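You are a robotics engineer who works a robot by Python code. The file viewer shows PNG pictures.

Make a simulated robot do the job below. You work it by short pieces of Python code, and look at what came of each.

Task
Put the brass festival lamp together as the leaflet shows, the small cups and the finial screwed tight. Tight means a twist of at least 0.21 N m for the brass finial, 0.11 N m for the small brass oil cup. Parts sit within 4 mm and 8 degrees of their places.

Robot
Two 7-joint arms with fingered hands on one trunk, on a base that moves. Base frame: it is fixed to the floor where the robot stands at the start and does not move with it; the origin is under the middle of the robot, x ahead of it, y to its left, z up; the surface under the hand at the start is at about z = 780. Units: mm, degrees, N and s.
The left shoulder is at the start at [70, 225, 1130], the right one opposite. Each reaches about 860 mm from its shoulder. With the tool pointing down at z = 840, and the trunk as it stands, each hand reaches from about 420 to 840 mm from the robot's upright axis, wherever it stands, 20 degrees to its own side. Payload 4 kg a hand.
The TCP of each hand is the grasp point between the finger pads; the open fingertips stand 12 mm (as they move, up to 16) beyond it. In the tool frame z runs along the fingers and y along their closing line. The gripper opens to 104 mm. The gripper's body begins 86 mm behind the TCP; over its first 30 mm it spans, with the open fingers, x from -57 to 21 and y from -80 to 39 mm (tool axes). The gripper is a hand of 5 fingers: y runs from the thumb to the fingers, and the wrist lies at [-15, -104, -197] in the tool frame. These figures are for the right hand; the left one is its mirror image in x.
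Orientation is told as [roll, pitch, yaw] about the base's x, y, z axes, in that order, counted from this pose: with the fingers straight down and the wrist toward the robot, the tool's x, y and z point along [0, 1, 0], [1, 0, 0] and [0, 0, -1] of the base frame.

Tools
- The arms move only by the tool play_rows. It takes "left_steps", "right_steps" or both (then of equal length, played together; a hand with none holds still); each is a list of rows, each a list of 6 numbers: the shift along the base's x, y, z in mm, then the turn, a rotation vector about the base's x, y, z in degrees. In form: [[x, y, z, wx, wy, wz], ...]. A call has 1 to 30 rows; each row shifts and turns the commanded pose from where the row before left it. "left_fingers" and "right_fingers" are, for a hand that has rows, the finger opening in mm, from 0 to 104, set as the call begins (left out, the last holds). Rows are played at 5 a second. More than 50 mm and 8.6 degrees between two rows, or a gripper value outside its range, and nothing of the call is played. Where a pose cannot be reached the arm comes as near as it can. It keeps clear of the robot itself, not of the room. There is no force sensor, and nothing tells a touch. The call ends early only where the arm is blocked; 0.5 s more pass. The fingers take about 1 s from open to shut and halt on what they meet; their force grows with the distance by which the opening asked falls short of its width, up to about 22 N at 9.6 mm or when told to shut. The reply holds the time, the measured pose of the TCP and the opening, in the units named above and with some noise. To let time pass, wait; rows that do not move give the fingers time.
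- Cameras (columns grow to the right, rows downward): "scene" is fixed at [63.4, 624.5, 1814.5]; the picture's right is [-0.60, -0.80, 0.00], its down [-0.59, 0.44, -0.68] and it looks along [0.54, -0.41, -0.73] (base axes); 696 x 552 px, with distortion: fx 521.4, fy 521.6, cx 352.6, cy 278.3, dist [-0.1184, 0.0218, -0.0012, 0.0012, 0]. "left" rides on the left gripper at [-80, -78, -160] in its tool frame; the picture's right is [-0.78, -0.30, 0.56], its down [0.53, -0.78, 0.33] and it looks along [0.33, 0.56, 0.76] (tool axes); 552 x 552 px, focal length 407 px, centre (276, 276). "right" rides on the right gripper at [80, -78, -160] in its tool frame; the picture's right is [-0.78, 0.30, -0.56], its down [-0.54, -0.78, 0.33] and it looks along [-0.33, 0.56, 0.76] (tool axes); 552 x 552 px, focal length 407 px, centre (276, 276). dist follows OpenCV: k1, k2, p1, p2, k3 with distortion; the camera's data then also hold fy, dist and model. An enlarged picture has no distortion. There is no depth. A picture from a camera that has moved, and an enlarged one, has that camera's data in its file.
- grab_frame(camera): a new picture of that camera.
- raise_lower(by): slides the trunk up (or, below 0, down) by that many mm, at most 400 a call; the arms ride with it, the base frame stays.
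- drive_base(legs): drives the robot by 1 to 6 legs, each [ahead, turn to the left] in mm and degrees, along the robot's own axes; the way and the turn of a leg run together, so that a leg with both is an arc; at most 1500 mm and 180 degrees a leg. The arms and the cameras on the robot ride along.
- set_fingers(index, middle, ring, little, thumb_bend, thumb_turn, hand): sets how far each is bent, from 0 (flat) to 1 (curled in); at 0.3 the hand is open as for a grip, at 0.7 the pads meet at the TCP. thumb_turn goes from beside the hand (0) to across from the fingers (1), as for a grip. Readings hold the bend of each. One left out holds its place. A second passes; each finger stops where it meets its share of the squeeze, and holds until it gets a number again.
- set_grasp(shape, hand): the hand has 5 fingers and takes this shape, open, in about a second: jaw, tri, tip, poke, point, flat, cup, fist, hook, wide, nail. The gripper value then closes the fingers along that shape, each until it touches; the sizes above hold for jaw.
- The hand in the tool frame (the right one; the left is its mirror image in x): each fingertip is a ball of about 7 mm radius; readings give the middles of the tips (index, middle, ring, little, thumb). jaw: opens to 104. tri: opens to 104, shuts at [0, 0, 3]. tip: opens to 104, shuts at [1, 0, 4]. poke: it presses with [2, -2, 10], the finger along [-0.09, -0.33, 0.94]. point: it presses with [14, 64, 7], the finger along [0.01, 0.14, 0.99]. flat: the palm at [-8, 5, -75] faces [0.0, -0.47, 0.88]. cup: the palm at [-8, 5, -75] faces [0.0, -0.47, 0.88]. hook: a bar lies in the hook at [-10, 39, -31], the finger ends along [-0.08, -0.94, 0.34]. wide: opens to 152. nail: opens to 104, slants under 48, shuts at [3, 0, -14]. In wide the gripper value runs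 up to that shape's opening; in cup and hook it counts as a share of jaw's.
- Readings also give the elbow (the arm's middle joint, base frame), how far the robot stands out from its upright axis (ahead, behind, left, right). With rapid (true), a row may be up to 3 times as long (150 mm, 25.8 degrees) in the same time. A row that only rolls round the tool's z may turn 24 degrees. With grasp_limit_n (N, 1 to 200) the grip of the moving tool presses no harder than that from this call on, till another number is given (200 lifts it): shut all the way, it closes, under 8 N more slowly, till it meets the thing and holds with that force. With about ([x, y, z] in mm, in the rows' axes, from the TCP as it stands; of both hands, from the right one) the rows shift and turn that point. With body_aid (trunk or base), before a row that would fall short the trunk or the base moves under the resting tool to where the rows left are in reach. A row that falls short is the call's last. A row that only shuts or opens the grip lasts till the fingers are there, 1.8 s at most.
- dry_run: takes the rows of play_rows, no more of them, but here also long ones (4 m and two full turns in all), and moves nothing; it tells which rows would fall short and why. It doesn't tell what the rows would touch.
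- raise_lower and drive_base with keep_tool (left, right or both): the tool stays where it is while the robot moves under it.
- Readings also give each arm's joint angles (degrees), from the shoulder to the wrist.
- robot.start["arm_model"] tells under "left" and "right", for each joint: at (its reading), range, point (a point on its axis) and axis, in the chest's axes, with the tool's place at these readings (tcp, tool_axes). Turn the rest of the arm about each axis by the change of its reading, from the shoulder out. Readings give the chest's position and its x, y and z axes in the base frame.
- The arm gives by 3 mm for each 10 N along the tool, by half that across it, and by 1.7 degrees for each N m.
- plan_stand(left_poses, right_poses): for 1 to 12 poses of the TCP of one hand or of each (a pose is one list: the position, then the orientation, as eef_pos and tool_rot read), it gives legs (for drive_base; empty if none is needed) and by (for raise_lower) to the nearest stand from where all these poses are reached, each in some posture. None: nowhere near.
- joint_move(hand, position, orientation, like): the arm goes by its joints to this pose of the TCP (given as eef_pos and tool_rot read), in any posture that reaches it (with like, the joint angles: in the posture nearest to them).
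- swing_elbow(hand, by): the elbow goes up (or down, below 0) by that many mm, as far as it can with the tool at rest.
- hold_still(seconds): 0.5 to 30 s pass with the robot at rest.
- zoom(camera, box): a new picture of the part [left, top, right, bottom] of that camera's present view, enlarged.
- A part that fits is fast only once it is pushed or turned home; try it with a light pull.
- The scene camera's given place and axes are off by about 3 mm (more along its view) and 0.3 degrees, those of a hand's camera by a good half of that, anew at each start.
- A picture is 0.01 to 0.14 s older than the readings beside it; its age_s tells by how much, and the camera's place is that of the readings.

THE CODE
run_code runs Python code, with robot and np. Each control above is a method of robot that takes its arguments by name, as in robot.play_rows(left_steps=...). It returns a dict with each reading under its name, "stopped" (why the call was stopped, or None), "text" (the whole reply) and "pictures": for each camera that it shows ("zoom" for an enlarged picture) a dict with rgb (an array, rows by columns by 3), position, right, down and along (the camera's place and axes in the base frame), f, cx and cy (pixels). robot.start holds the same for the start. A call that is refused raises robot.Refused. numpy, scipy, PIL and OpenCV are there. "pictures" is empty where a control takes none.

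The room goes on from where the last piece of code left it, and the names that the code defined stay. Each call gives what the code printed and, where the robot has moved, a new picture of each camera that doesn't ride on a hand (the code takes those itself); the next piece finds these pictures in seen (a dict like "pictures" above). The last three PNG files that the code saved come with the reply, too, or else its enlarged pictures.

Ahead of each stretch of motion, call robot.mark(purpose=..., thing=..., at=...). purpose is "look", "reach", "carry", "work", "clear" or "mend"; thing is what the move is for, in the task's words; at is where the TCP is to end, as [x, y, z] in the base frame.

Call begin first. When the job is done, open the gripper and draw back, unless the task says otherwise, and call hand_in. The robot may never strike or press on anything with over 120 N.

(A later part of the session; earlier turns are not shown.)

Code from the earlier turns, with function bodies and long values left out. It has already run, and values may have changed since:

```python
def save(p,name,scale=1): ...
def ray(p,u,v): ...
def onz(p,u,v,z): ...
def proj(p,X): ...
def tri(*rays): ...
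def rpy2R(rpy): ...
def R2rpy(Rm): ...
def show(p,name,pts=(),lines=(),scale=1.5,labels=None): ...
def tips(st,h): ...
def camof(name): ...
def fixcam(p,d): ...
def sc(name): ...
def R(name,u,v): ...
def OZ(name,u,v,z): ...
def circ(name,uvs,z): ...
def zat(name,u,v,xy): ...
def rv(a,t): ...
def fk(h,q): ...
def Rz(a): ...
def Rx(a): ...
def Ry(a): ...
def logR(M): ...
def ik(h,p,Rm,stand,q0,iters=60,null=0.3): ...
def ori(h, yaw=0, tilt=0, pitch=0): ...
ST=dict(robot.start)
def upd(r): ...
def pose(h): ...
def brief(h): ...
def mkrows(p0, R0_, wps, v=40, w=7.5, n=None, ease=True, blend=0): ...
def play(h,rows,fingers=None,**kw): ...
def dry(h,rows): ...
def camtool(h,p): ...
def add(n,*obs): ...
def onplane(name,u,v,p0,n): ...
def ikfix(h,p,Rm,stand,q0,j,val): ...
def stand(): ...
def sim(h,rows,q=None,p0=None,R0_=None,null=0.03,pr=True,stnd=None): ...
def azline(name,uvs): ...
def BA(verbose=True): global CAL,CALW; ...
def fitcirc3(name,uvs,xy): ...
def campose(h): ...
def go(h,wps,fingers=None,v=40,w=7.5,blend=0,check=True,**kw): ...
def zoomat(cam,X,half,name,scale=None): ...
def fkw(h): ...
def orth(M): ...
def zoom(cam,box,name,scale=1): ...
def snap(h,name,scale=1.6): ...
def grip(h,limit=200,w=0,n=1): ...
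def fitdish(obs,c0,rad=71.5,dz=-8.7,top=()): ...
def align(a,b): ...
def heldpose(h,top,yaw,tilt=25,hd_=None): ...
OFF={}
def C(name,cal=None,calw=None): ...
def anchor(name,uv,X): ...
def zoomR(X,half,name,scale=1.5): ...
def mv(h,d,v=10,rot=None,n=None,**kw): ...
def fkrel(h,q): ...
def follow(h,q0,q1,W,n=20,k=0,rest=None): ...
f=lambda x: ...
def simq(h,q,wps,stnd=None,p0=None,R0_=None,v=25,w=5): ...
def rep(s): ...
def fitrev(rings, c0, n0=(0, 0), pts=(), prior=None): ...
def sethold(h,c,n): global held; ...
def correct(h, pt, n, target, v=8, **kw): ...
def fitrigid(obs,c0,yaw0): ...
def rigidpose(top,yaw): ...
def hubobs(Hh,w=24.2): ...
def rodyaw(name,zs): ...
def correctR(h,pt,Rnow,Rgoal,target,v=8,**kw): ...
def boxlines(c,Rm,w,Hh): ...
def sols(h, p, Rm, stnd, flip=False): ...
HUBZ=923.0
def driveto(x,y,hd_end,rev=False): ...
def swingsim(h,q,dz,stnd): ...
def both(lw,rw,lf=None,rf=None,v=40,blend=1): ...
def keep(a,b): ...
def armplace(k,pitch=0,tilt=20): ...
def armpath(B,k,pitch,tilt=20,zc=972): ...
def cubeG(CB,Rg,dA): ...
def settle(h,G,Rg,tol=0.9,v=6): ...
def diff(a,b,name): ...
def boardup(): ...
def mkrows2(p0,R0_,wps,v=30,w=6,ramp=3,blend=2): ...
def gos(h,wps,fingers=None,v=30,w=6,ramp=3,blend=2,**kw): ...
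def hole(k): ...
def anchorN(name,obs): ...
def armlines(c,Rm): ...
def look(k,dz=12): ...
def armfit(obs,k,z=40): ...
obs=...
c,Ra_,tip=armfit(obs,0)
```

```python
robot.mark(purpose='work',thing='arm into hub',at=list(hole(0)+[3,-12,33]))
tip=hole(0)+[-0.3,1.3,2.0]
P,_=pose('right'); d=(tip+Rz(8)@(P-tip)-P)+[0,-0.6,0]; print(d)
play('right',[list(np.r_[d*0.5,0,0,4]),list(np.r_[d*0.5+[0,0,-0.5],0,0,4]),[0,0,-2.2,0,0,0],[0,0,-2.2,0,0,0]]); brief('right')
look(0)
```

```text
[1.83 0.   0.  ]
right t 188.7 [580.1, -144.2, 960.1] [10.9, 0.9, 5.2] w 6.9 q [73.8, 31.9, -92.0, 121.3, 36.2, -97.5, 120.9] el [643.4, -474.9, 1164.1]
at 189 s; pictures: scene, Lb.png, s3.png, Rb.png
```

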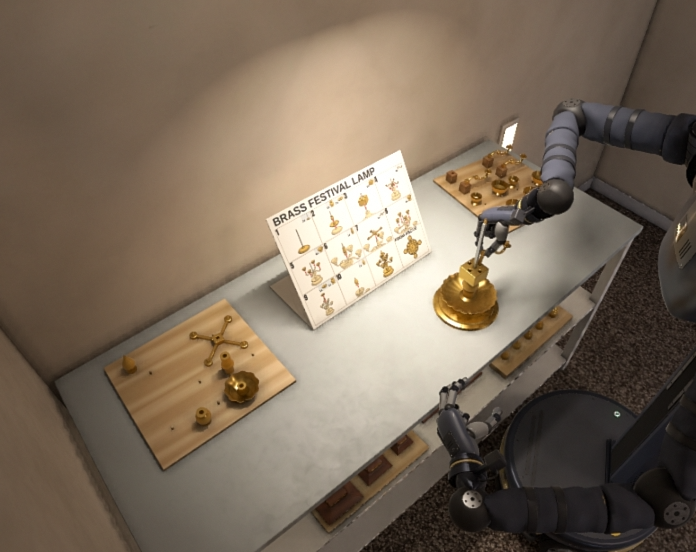

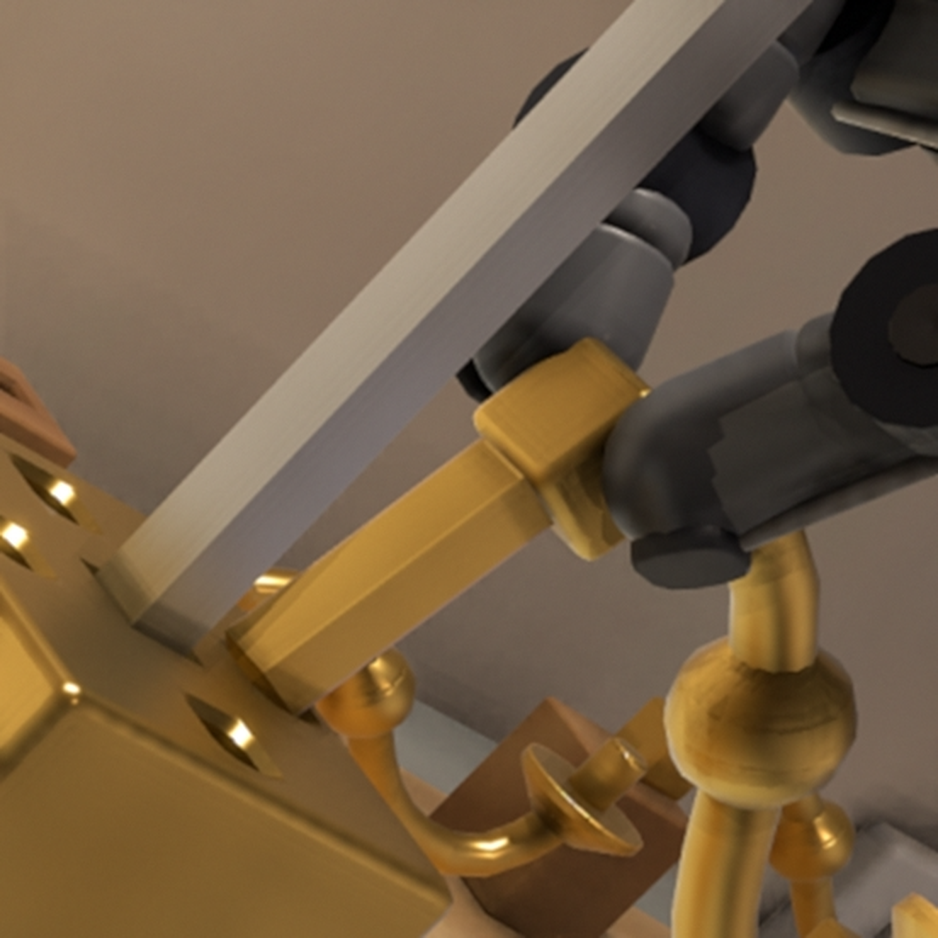

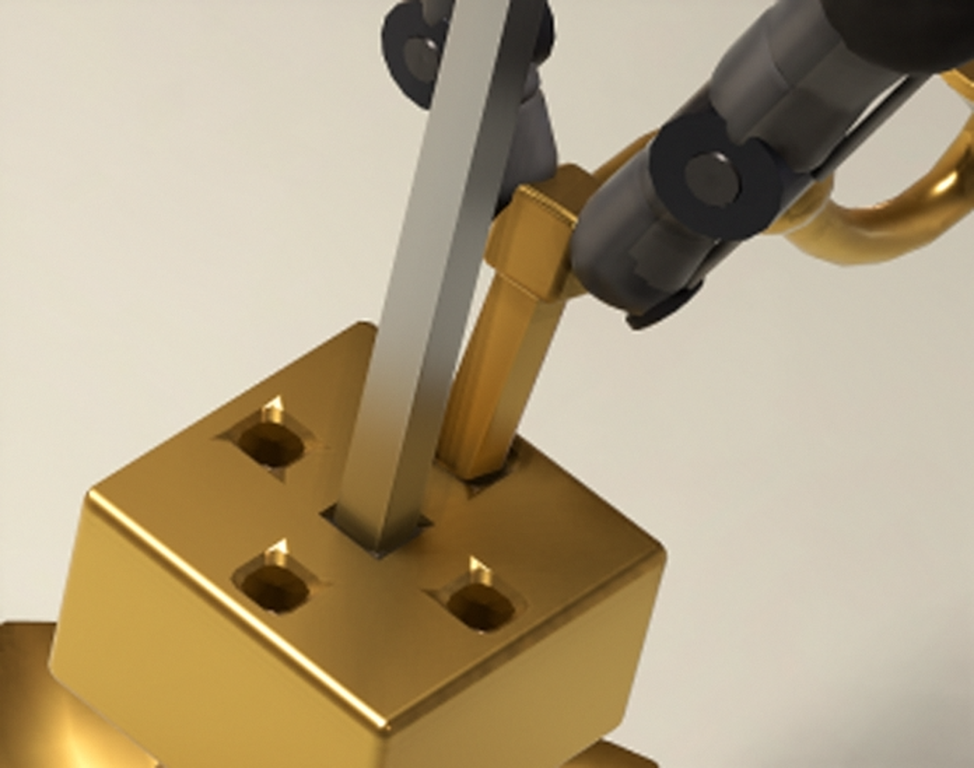

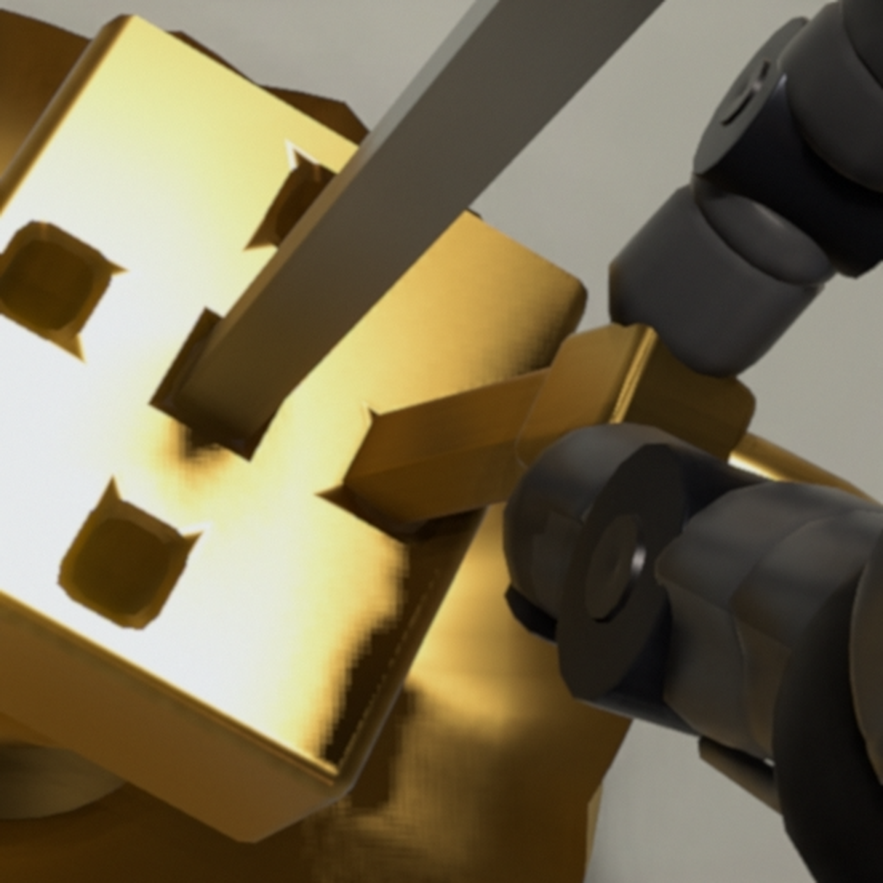

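```python
anchorN('s3',[((271,440),hole(1)),((274,587),hole(2)),((480,601),hole(3))])
anchorN('Lb',[((52,489),hole(1)),((230,733),hole(3))])
anchorN('Rb',[((124,565),hole(3)),((51,277),hole(2))])
obs=[('s3',(439,458),'p++'),('s3',(470,483),'p-+'),('s3',(501,470),'p--'),('s3',(544,304),'b-+'),('s3',(485,256),'b++'),('s3',(520,186),'t++'),('s3',(570,163),'t+-'),
('Lb',(229,634),'p++'),('Lb',(267,675),'p-+'),('Lb',(296,713),'p--'),('Lb',(473,415),'b++'),('Lb',(535,480),'b-+'),('Lb',(591,561),'b--'),('Lb',(590,336),'t++'),('Lb',(646,393),'t-+'),
('Rb',(380,417),'p++'),('Rb',(342,481),'p-+'),('Rb',(400,526),'p--'),('Rb',(654,329),'t++'),('Rb',(755,402),'t+-')]
c,Ra_,tip=armfit(obs,0)
zoomat('left',hole(0)+[0,0,2],14,'Lc',1.7); zoomat('scene',hole(0),20,'s4',1.4); zoomat('right',hole(0),14,'Rc',1.6)
```

```text
s3 off [ 0.  -0.3  0.2] spread 0.3
Lb off [1.3 0.5 2.6] spread 0.2
Rb off [0.3 0.8 0.1] spread 0.4
at [ 578.17 -143.69  957.72] rpy [19.28  4.1  -0.94] res [-1.  -0.4 -0.3 -0.2 -0.2  0.4  0.8 -0.2 -0.  -0.  -0.6 -0.3  0.2  1.  -0.3  0.5 -0.5  0.3 -0.6  0.7  0.6 -0.6  0.9 -0.6  0.1 -0.7 -0.5 -0.3  0.5  0.3  0.1
  0.8  0.6  0.3 -0.1  0.   0.3 -0.5 -0.5  0.4]
top rel [  2.  -11.8  34.7] tip rel [-0.   0.7 -0.6] rpy rel [19.3  4.1 -2.4]
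at 189 s; pictures: Lc.png, s4.png, Rc.png
```

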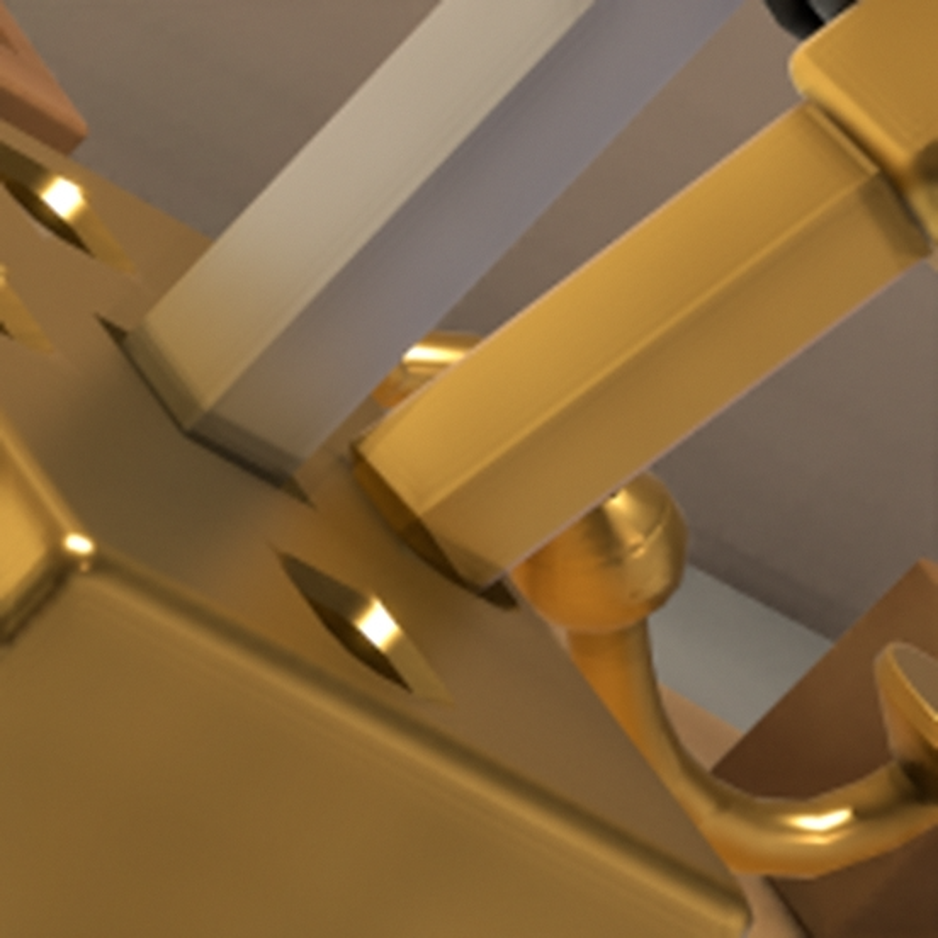

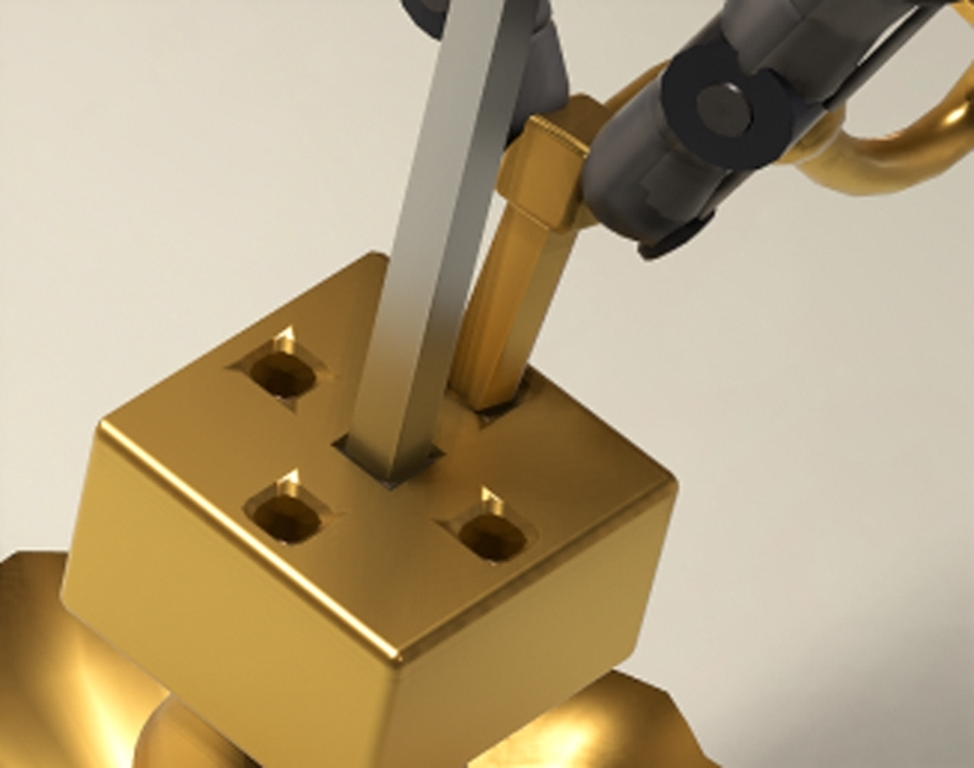

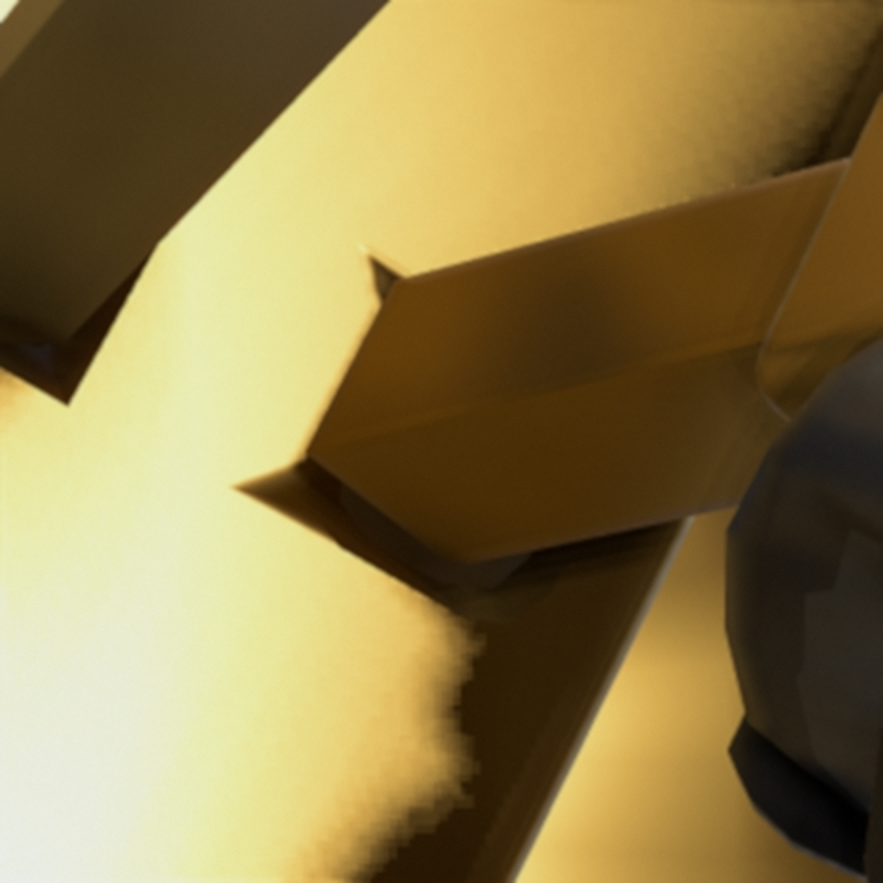

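```python
play('right',[[0,0,2,0,0,0],[0,-0.5,1.5,0,0,0.7],[0,-1.0,0,0,0,0.7],[0,0,-2,0,0,0],[0,0,-2,0,0,0],[0,0,-1,0,0,0]]); brief('right')
look(0)
```

```text
right t 190.1 [580.2, -145.8, 957.6] [10.8, 0.7, 6.5] w 6.6 q [73.5, 32.7, -92.2, 121.7, 35.7, -96.3, 119.7] el [641.7, -473.5, 1167.3]
at 190 s; pictures: scene, Lb.png, s3.png, Rb.png
```

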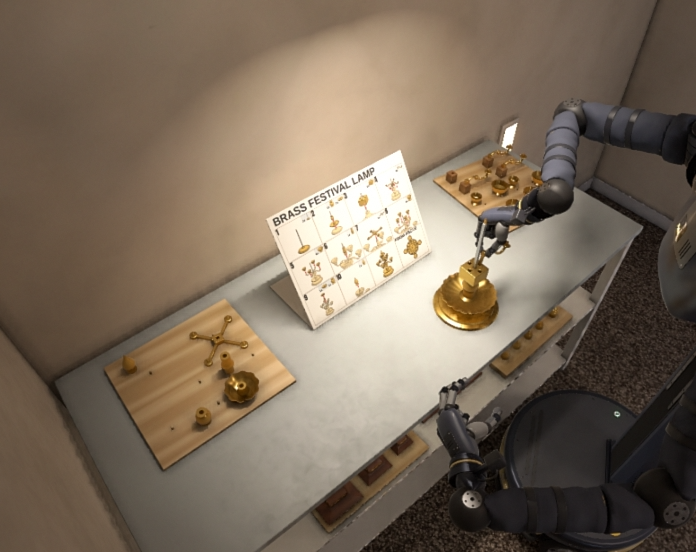

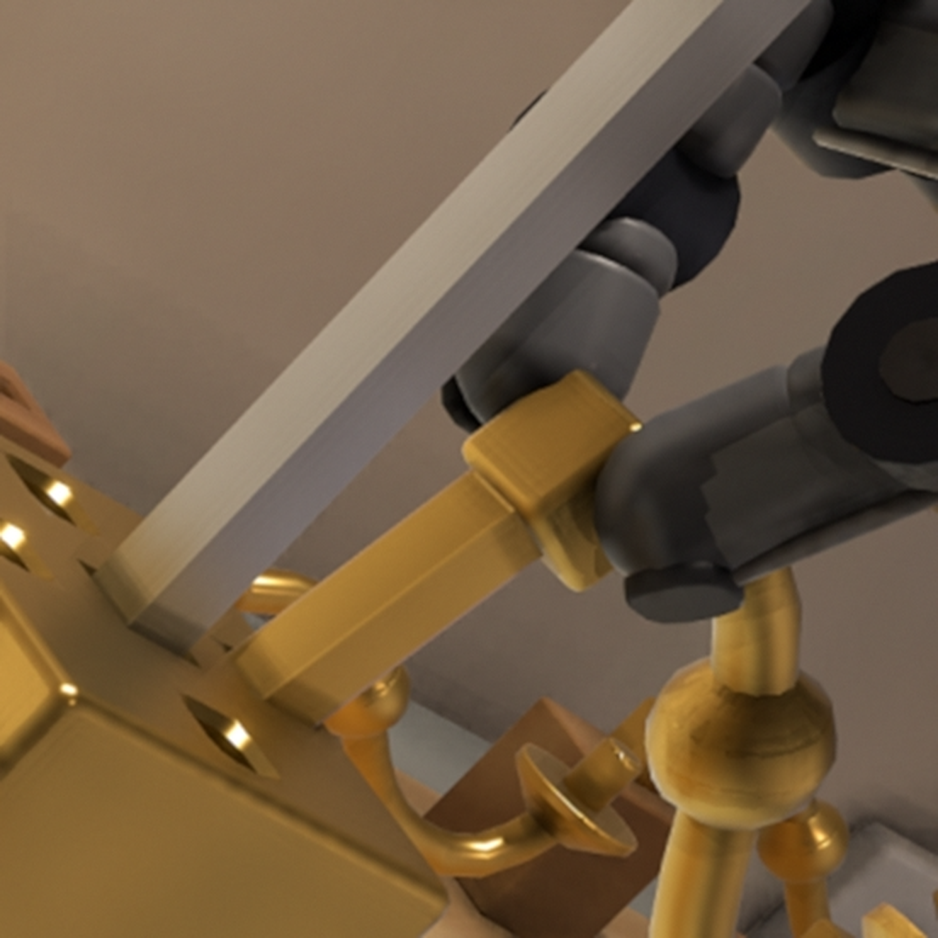

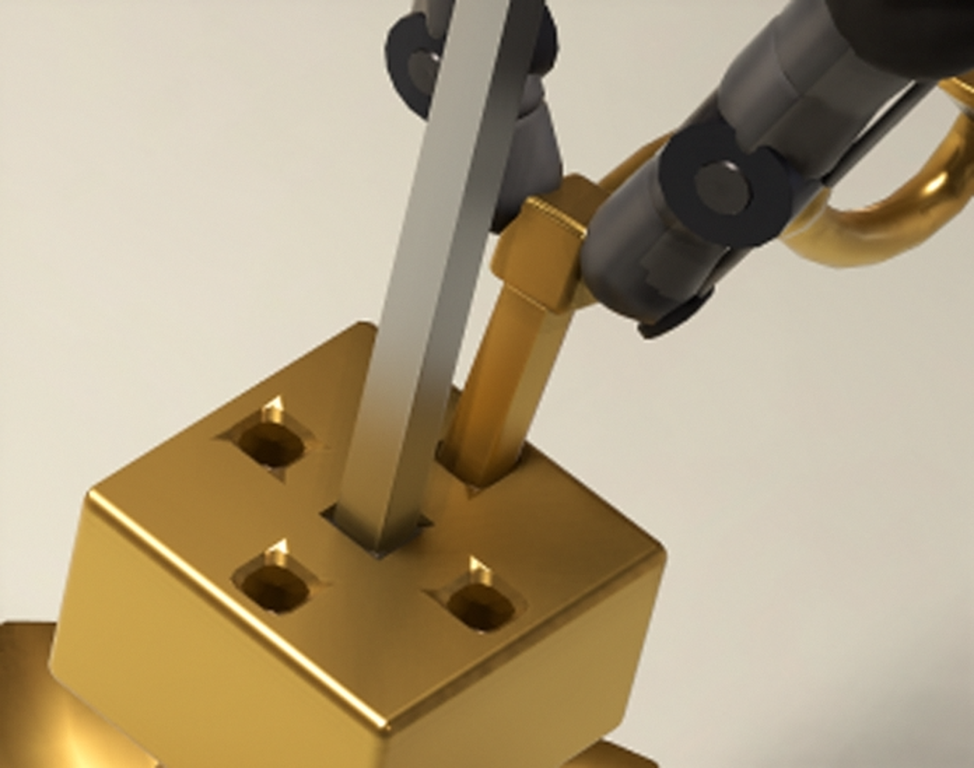

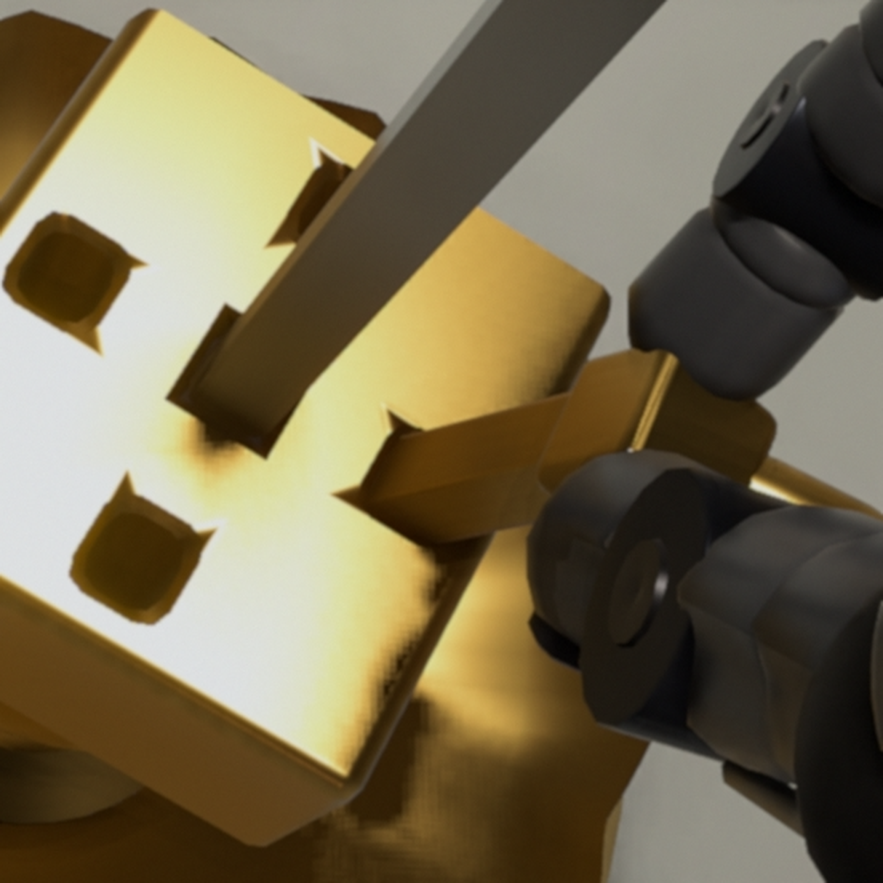

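```python
robot.mark(purpose='work',thing='arm into hub',at=list(hole(0)+[2,-2,31]))
play('right',[[-0.3,1.5,-0.5,0.6,0,0]]+[[-0.45,2.6,-0.4,0.9,0,0]]*4); brief('right')
look(0)
```

```text
right t 191.5 [578.8, -134.6, 954.8] [14.8, 0.1, 6.6] w 6.2 q [72.4, 32.6, -93.1, 121.8, 31.8, -93.5, 122.4] el [640.3, -477.4, 1165.0]
at 191 s; pictures: scene, Lb.png, s3.png, Rb.png
```

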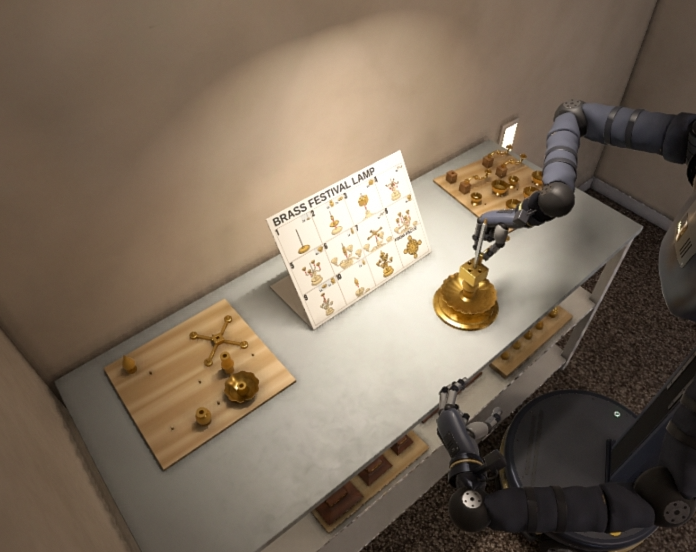

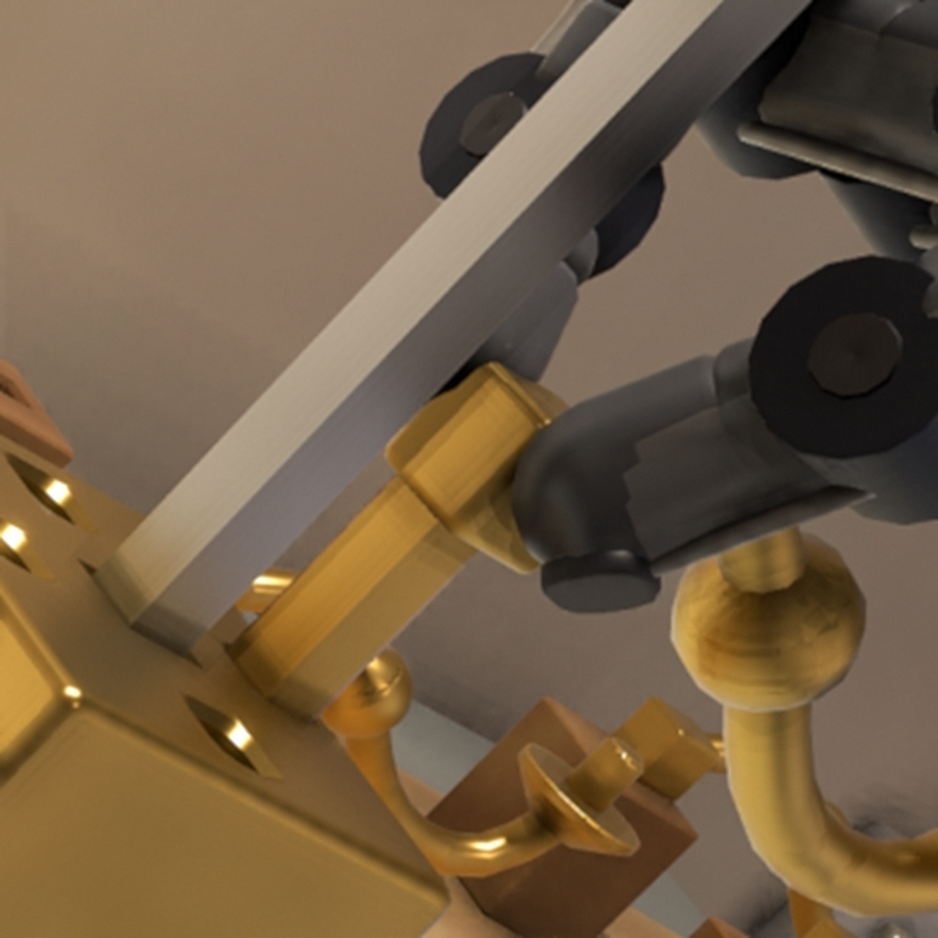

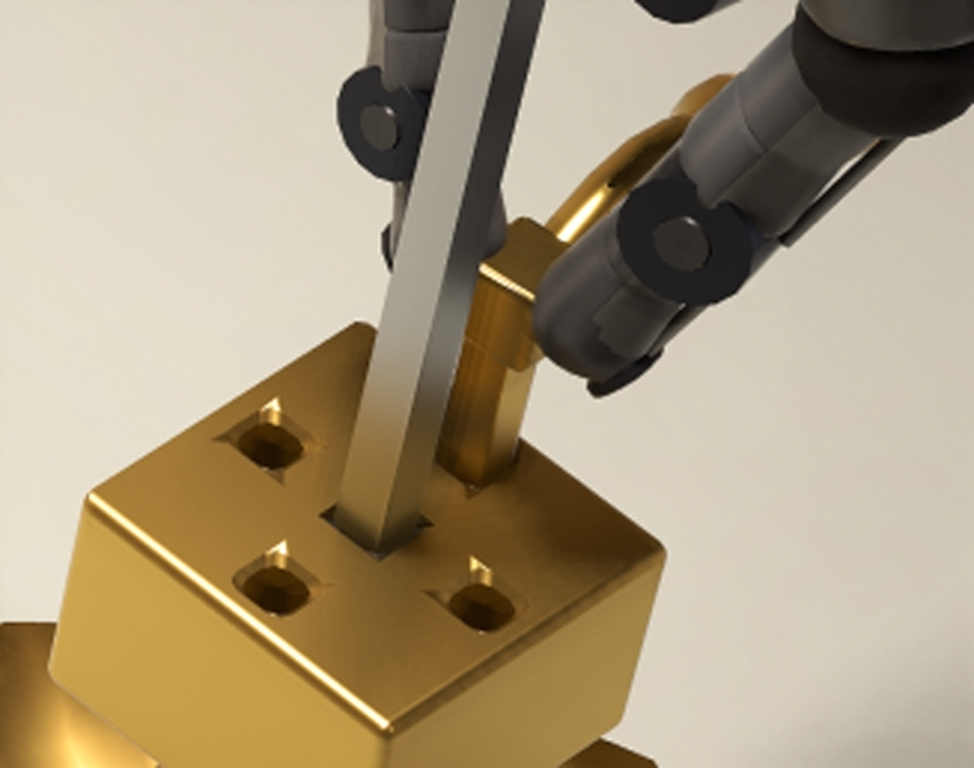

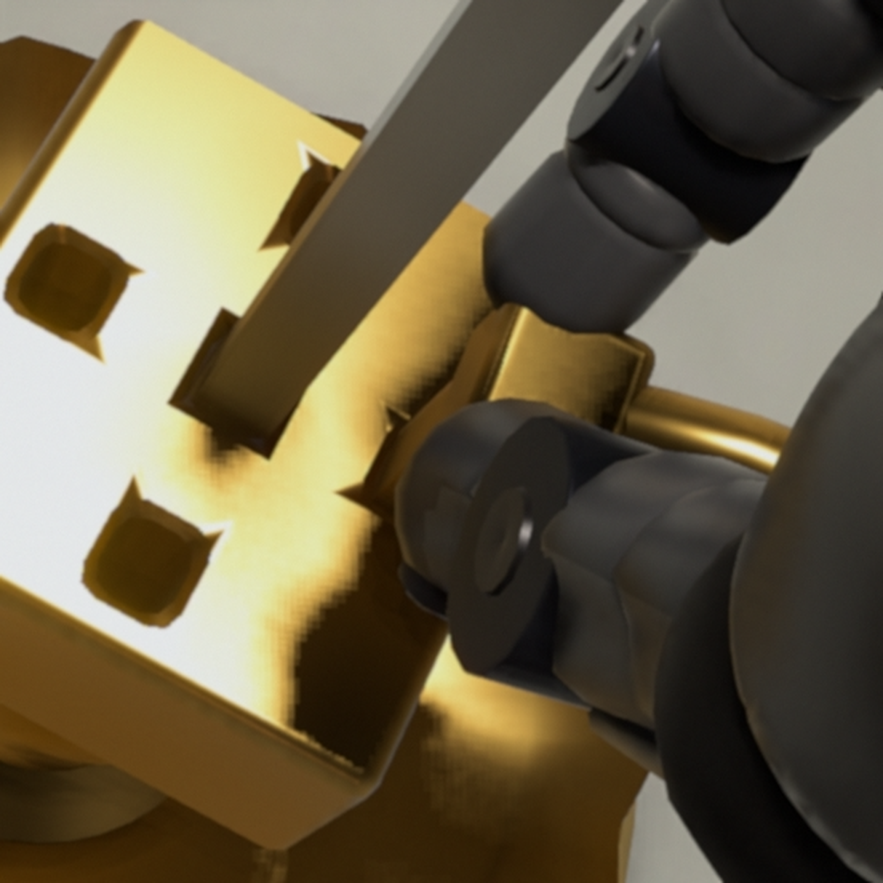

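```python
anchorN('s3',[((270,441),hole(1)),((274,589),hole(2)),((480,601),hole(3))])
anchorN('Lb',[((48,488),hole(1)),((229,733),hole(3))])
anchorN('Rb',[((147,563),hole(3)),((67,281),hole(2))])
zoomat('left',hole(0)+[0,-40,15],80,'La',1.7); OFF['La']=OFF['Lb']
zoomat('scene',hole(0)+[0,-40,15],70,'s2',1.4); OFF['s2']=OFF['s3']
obs=[('s3',(479,262),'t++'),('s3',(525,216),'t+-'),('s3',(520,372),'b-+'),
('Lb',(386,455),'b++'),('Lb',(445,520),'b-+'),('Lb',(527,572),'b--'),('Lb',(493,364),'t++'),('Lb',(548,422),'t-+'),
('Rb',(522,308),'t++'),('Rb',(652,350),'t+-')]
c,Ra_,tip=armfit(obs,0)
show(C('La'),'o1',lines=armlines(c,Ra_),scale=1.7); show(C('s2'),'o3',lines=armlines(c,Ra_),scale=1.4); snap('right','Ra',1.6)
```

```text
s3 off [ 0.  -0.3  0.3] spread 0.3
Lb off [ 0.5 -0.4  2.9] spread 0.1
Rb off [-0.3  0.7 -0.1] spread 0.2
at [ 575.91 -135.08  953.67] rpy [ 1.63 -2.06  5.  ] res [-1.1  0.1  0.1  0.8  0.1  0.1  0.5 -1.   0.8  0.5  0.  -0.2 -0.8 -0.7  0.1  1.2  0.6 -0.7  0.1  0.9]
top rel [-0.1 -3.1 30.7] tip rel [ 1.2 -2.  -6.8] rpy rel [ 1.6 -2.1  3.6]
at 191 s; pictures: o1.png, o3.png, Ra.png
```

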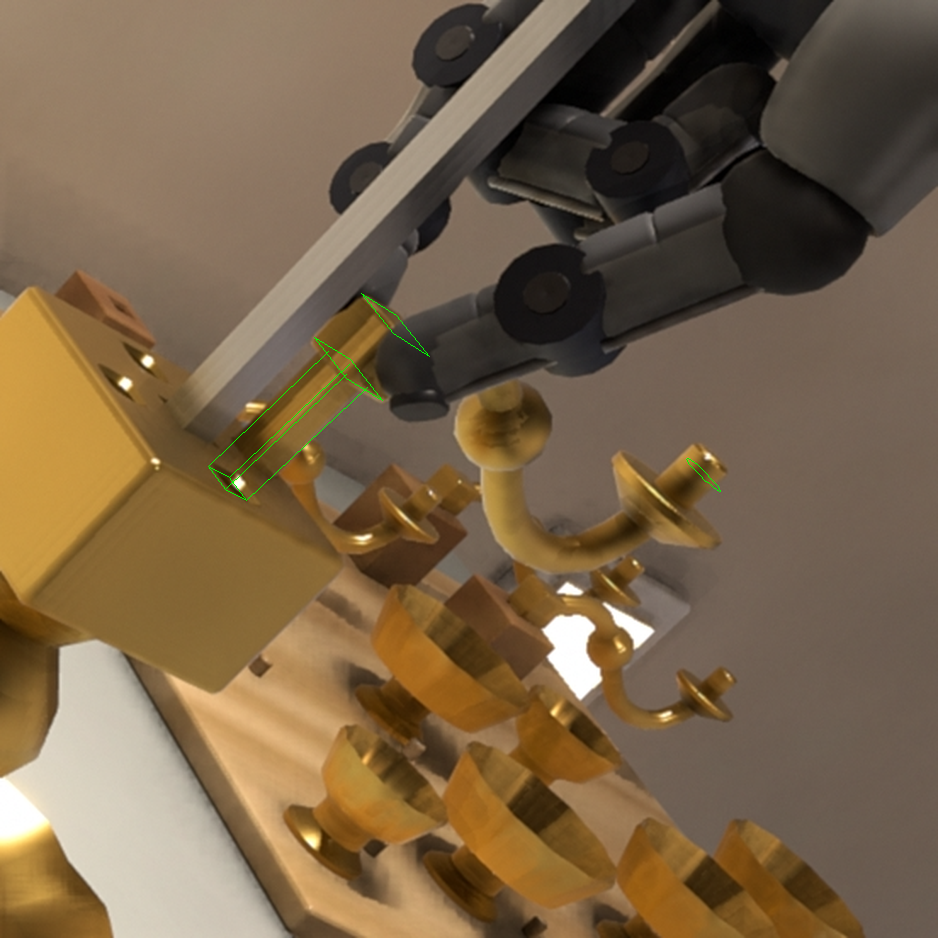

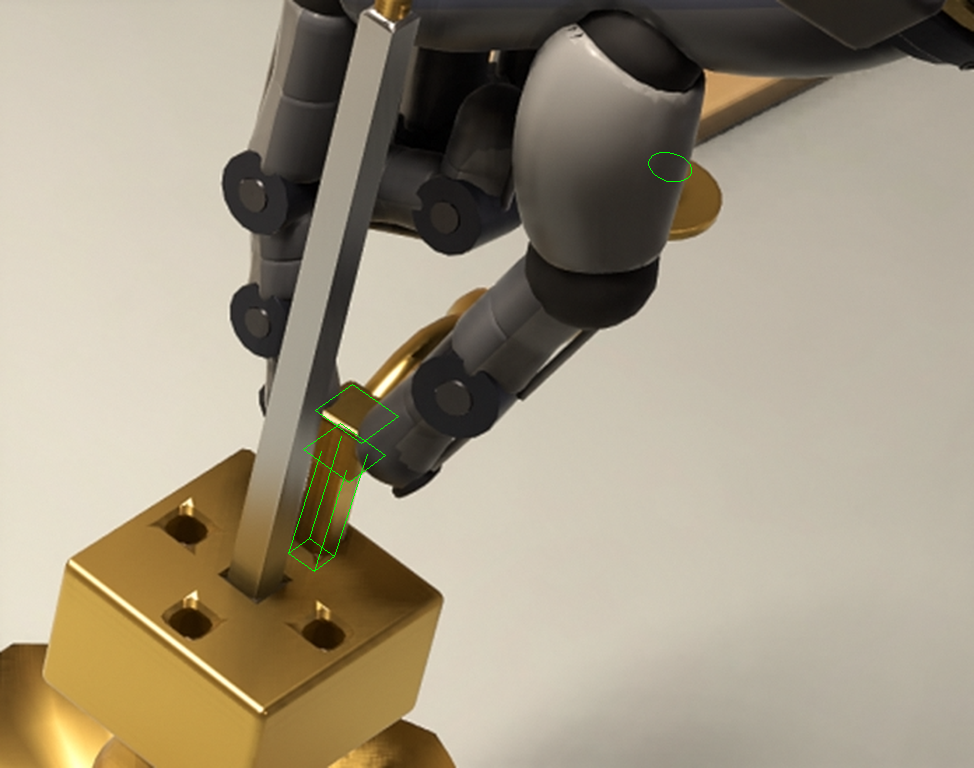

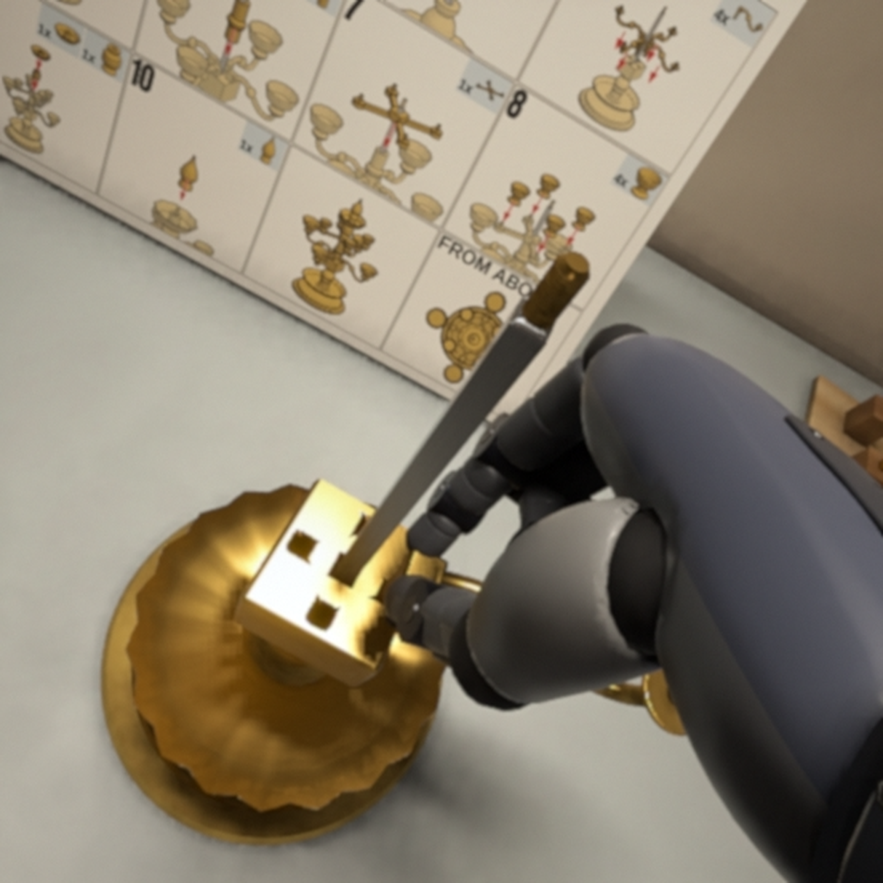

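```python
robot.mark(purpose='work',thing='arm into hub',at=list(hole(0)+[2,0,11]))
play('right',[[0,1.2,-1,0,0,-1.5],[0,1.2,-2,0,0,-1.5],[0,0,-3,0,0,0],[0,0,-4,0,0,0],[0,0,-4,0,0,0],[0,0,-4,0,0,0],[0,0,-3,0,0,0]],fingers=0,grasp_limit_n=12); brief('right')
look(0,5)
```

```text
right t 193.1 [575.2, -127.8, 943.5] [15.4, -0.1, 4.1] w 5.5 q [70.3, 30.7, -93.3, 119.7, 29.7, -94.5, 124.9] el [638.2, -469.7, 1150.6]
at 193 s; pictures: scene, Lb.png, s3.png, Rb.png
```

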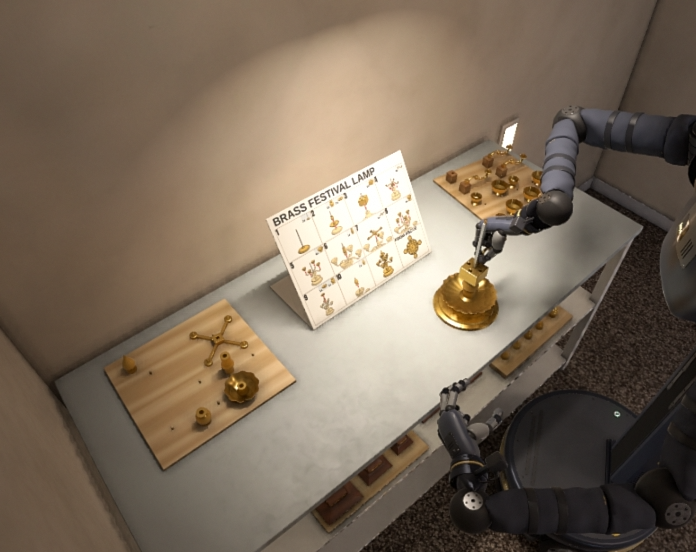

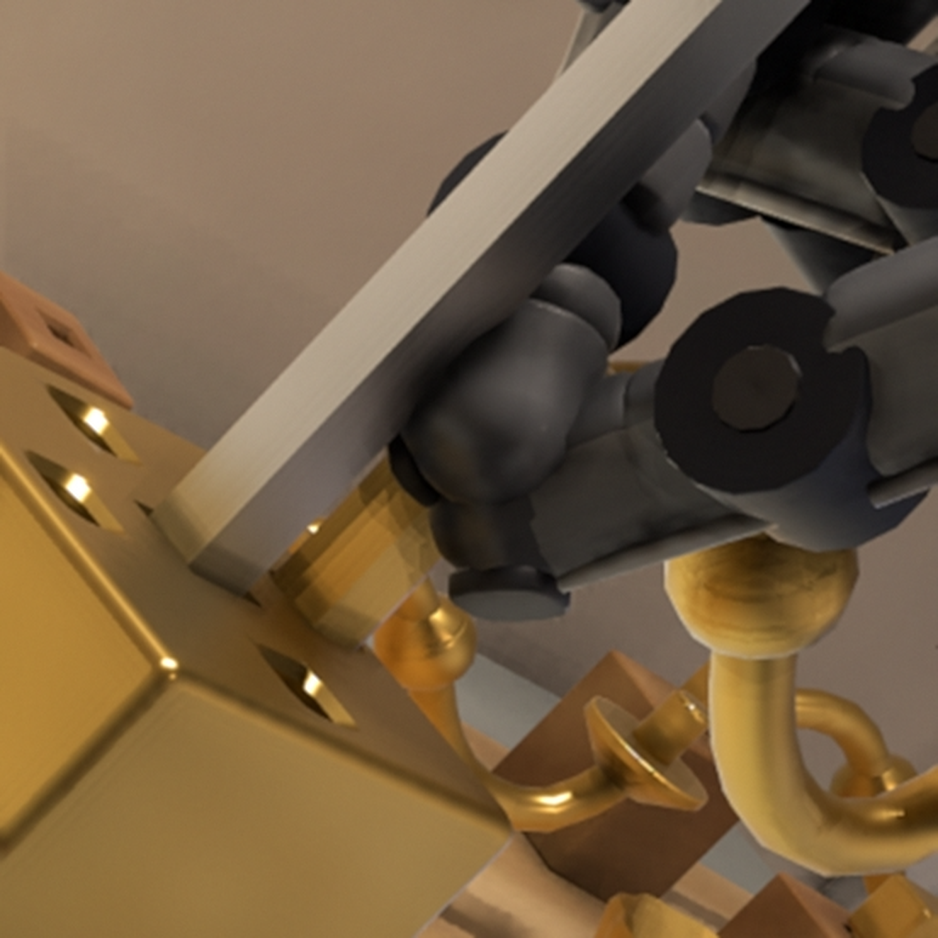

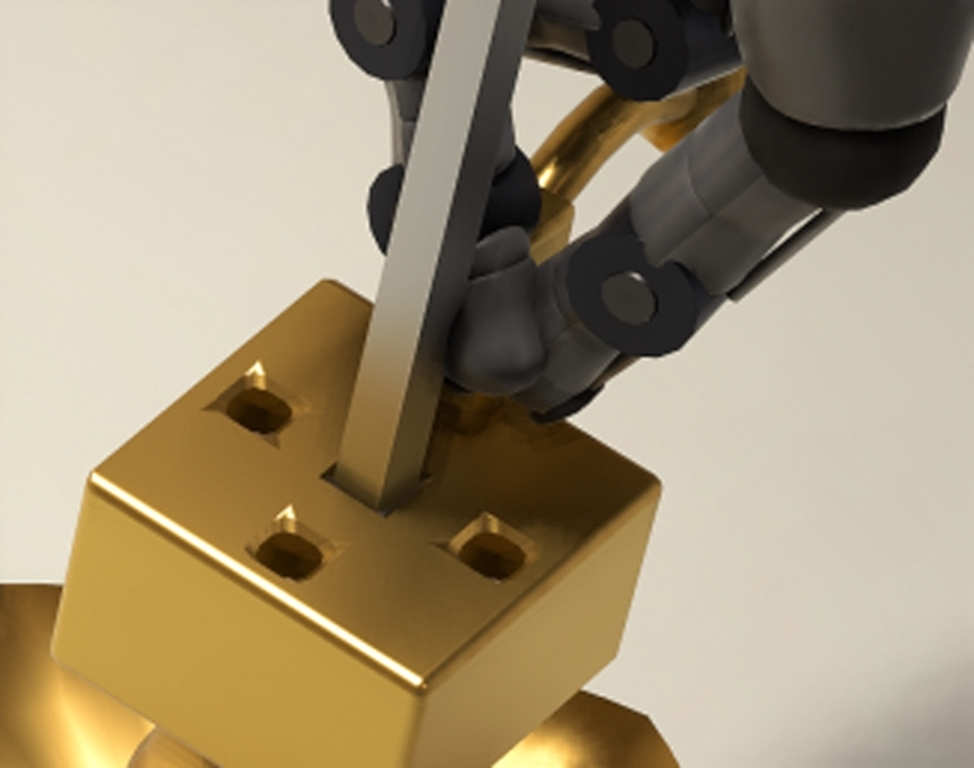

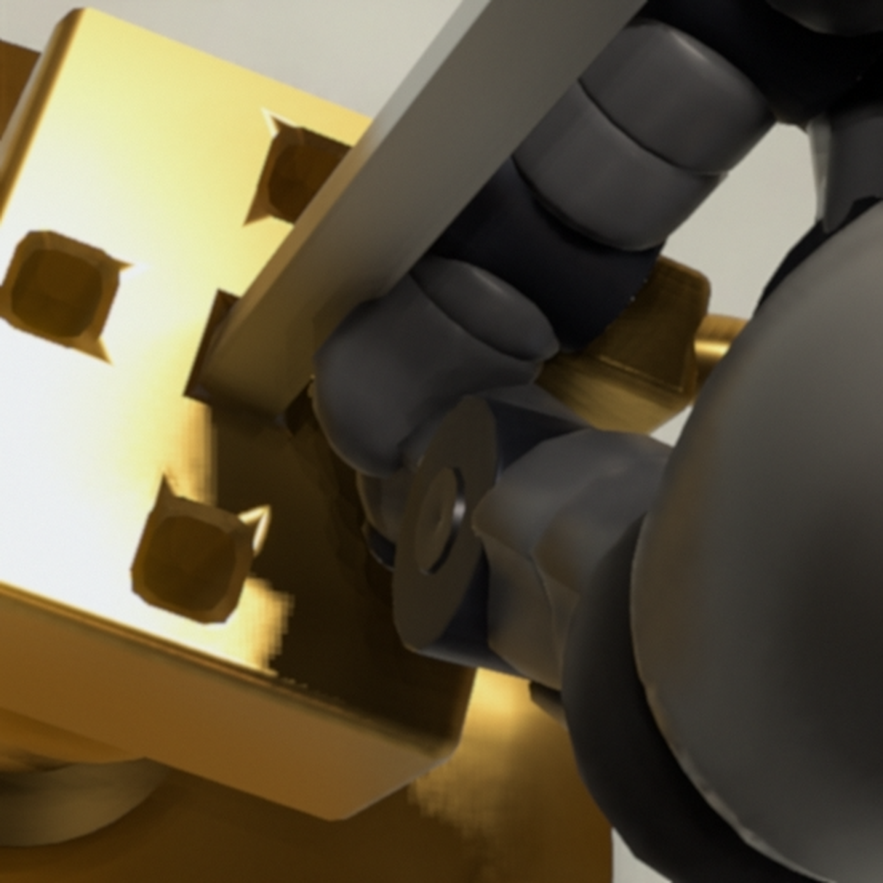

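```python
zoomat('left',hole(0)+[0,-30,10],90,'La',1.7)
zoomat('scene',hole(0)+[0,-10,-20],120,'s2',1.4)
snap('right','Ra',1.6)
print(ST['right_fingertips'],ST['right_bend']); print(tips(ST,'right')[[0,4]]-hole(0))
```

```text
[[3.1, -2.8, -1.7], [-8.8, -1.5, -59.0], [-25.1, -4.2, -65.8], [-37.0, -5.2, -70.7], [-4.4, -6.2, 1.3]] [0.74, 1.0, 1.0, 1.0, 0.68, 1.0]
[[-3.68  6.51 22.96]
 [-6.6  -0.15 18.07]]
at 193 s; pictures: La.png, s2.png, Ra.png
```

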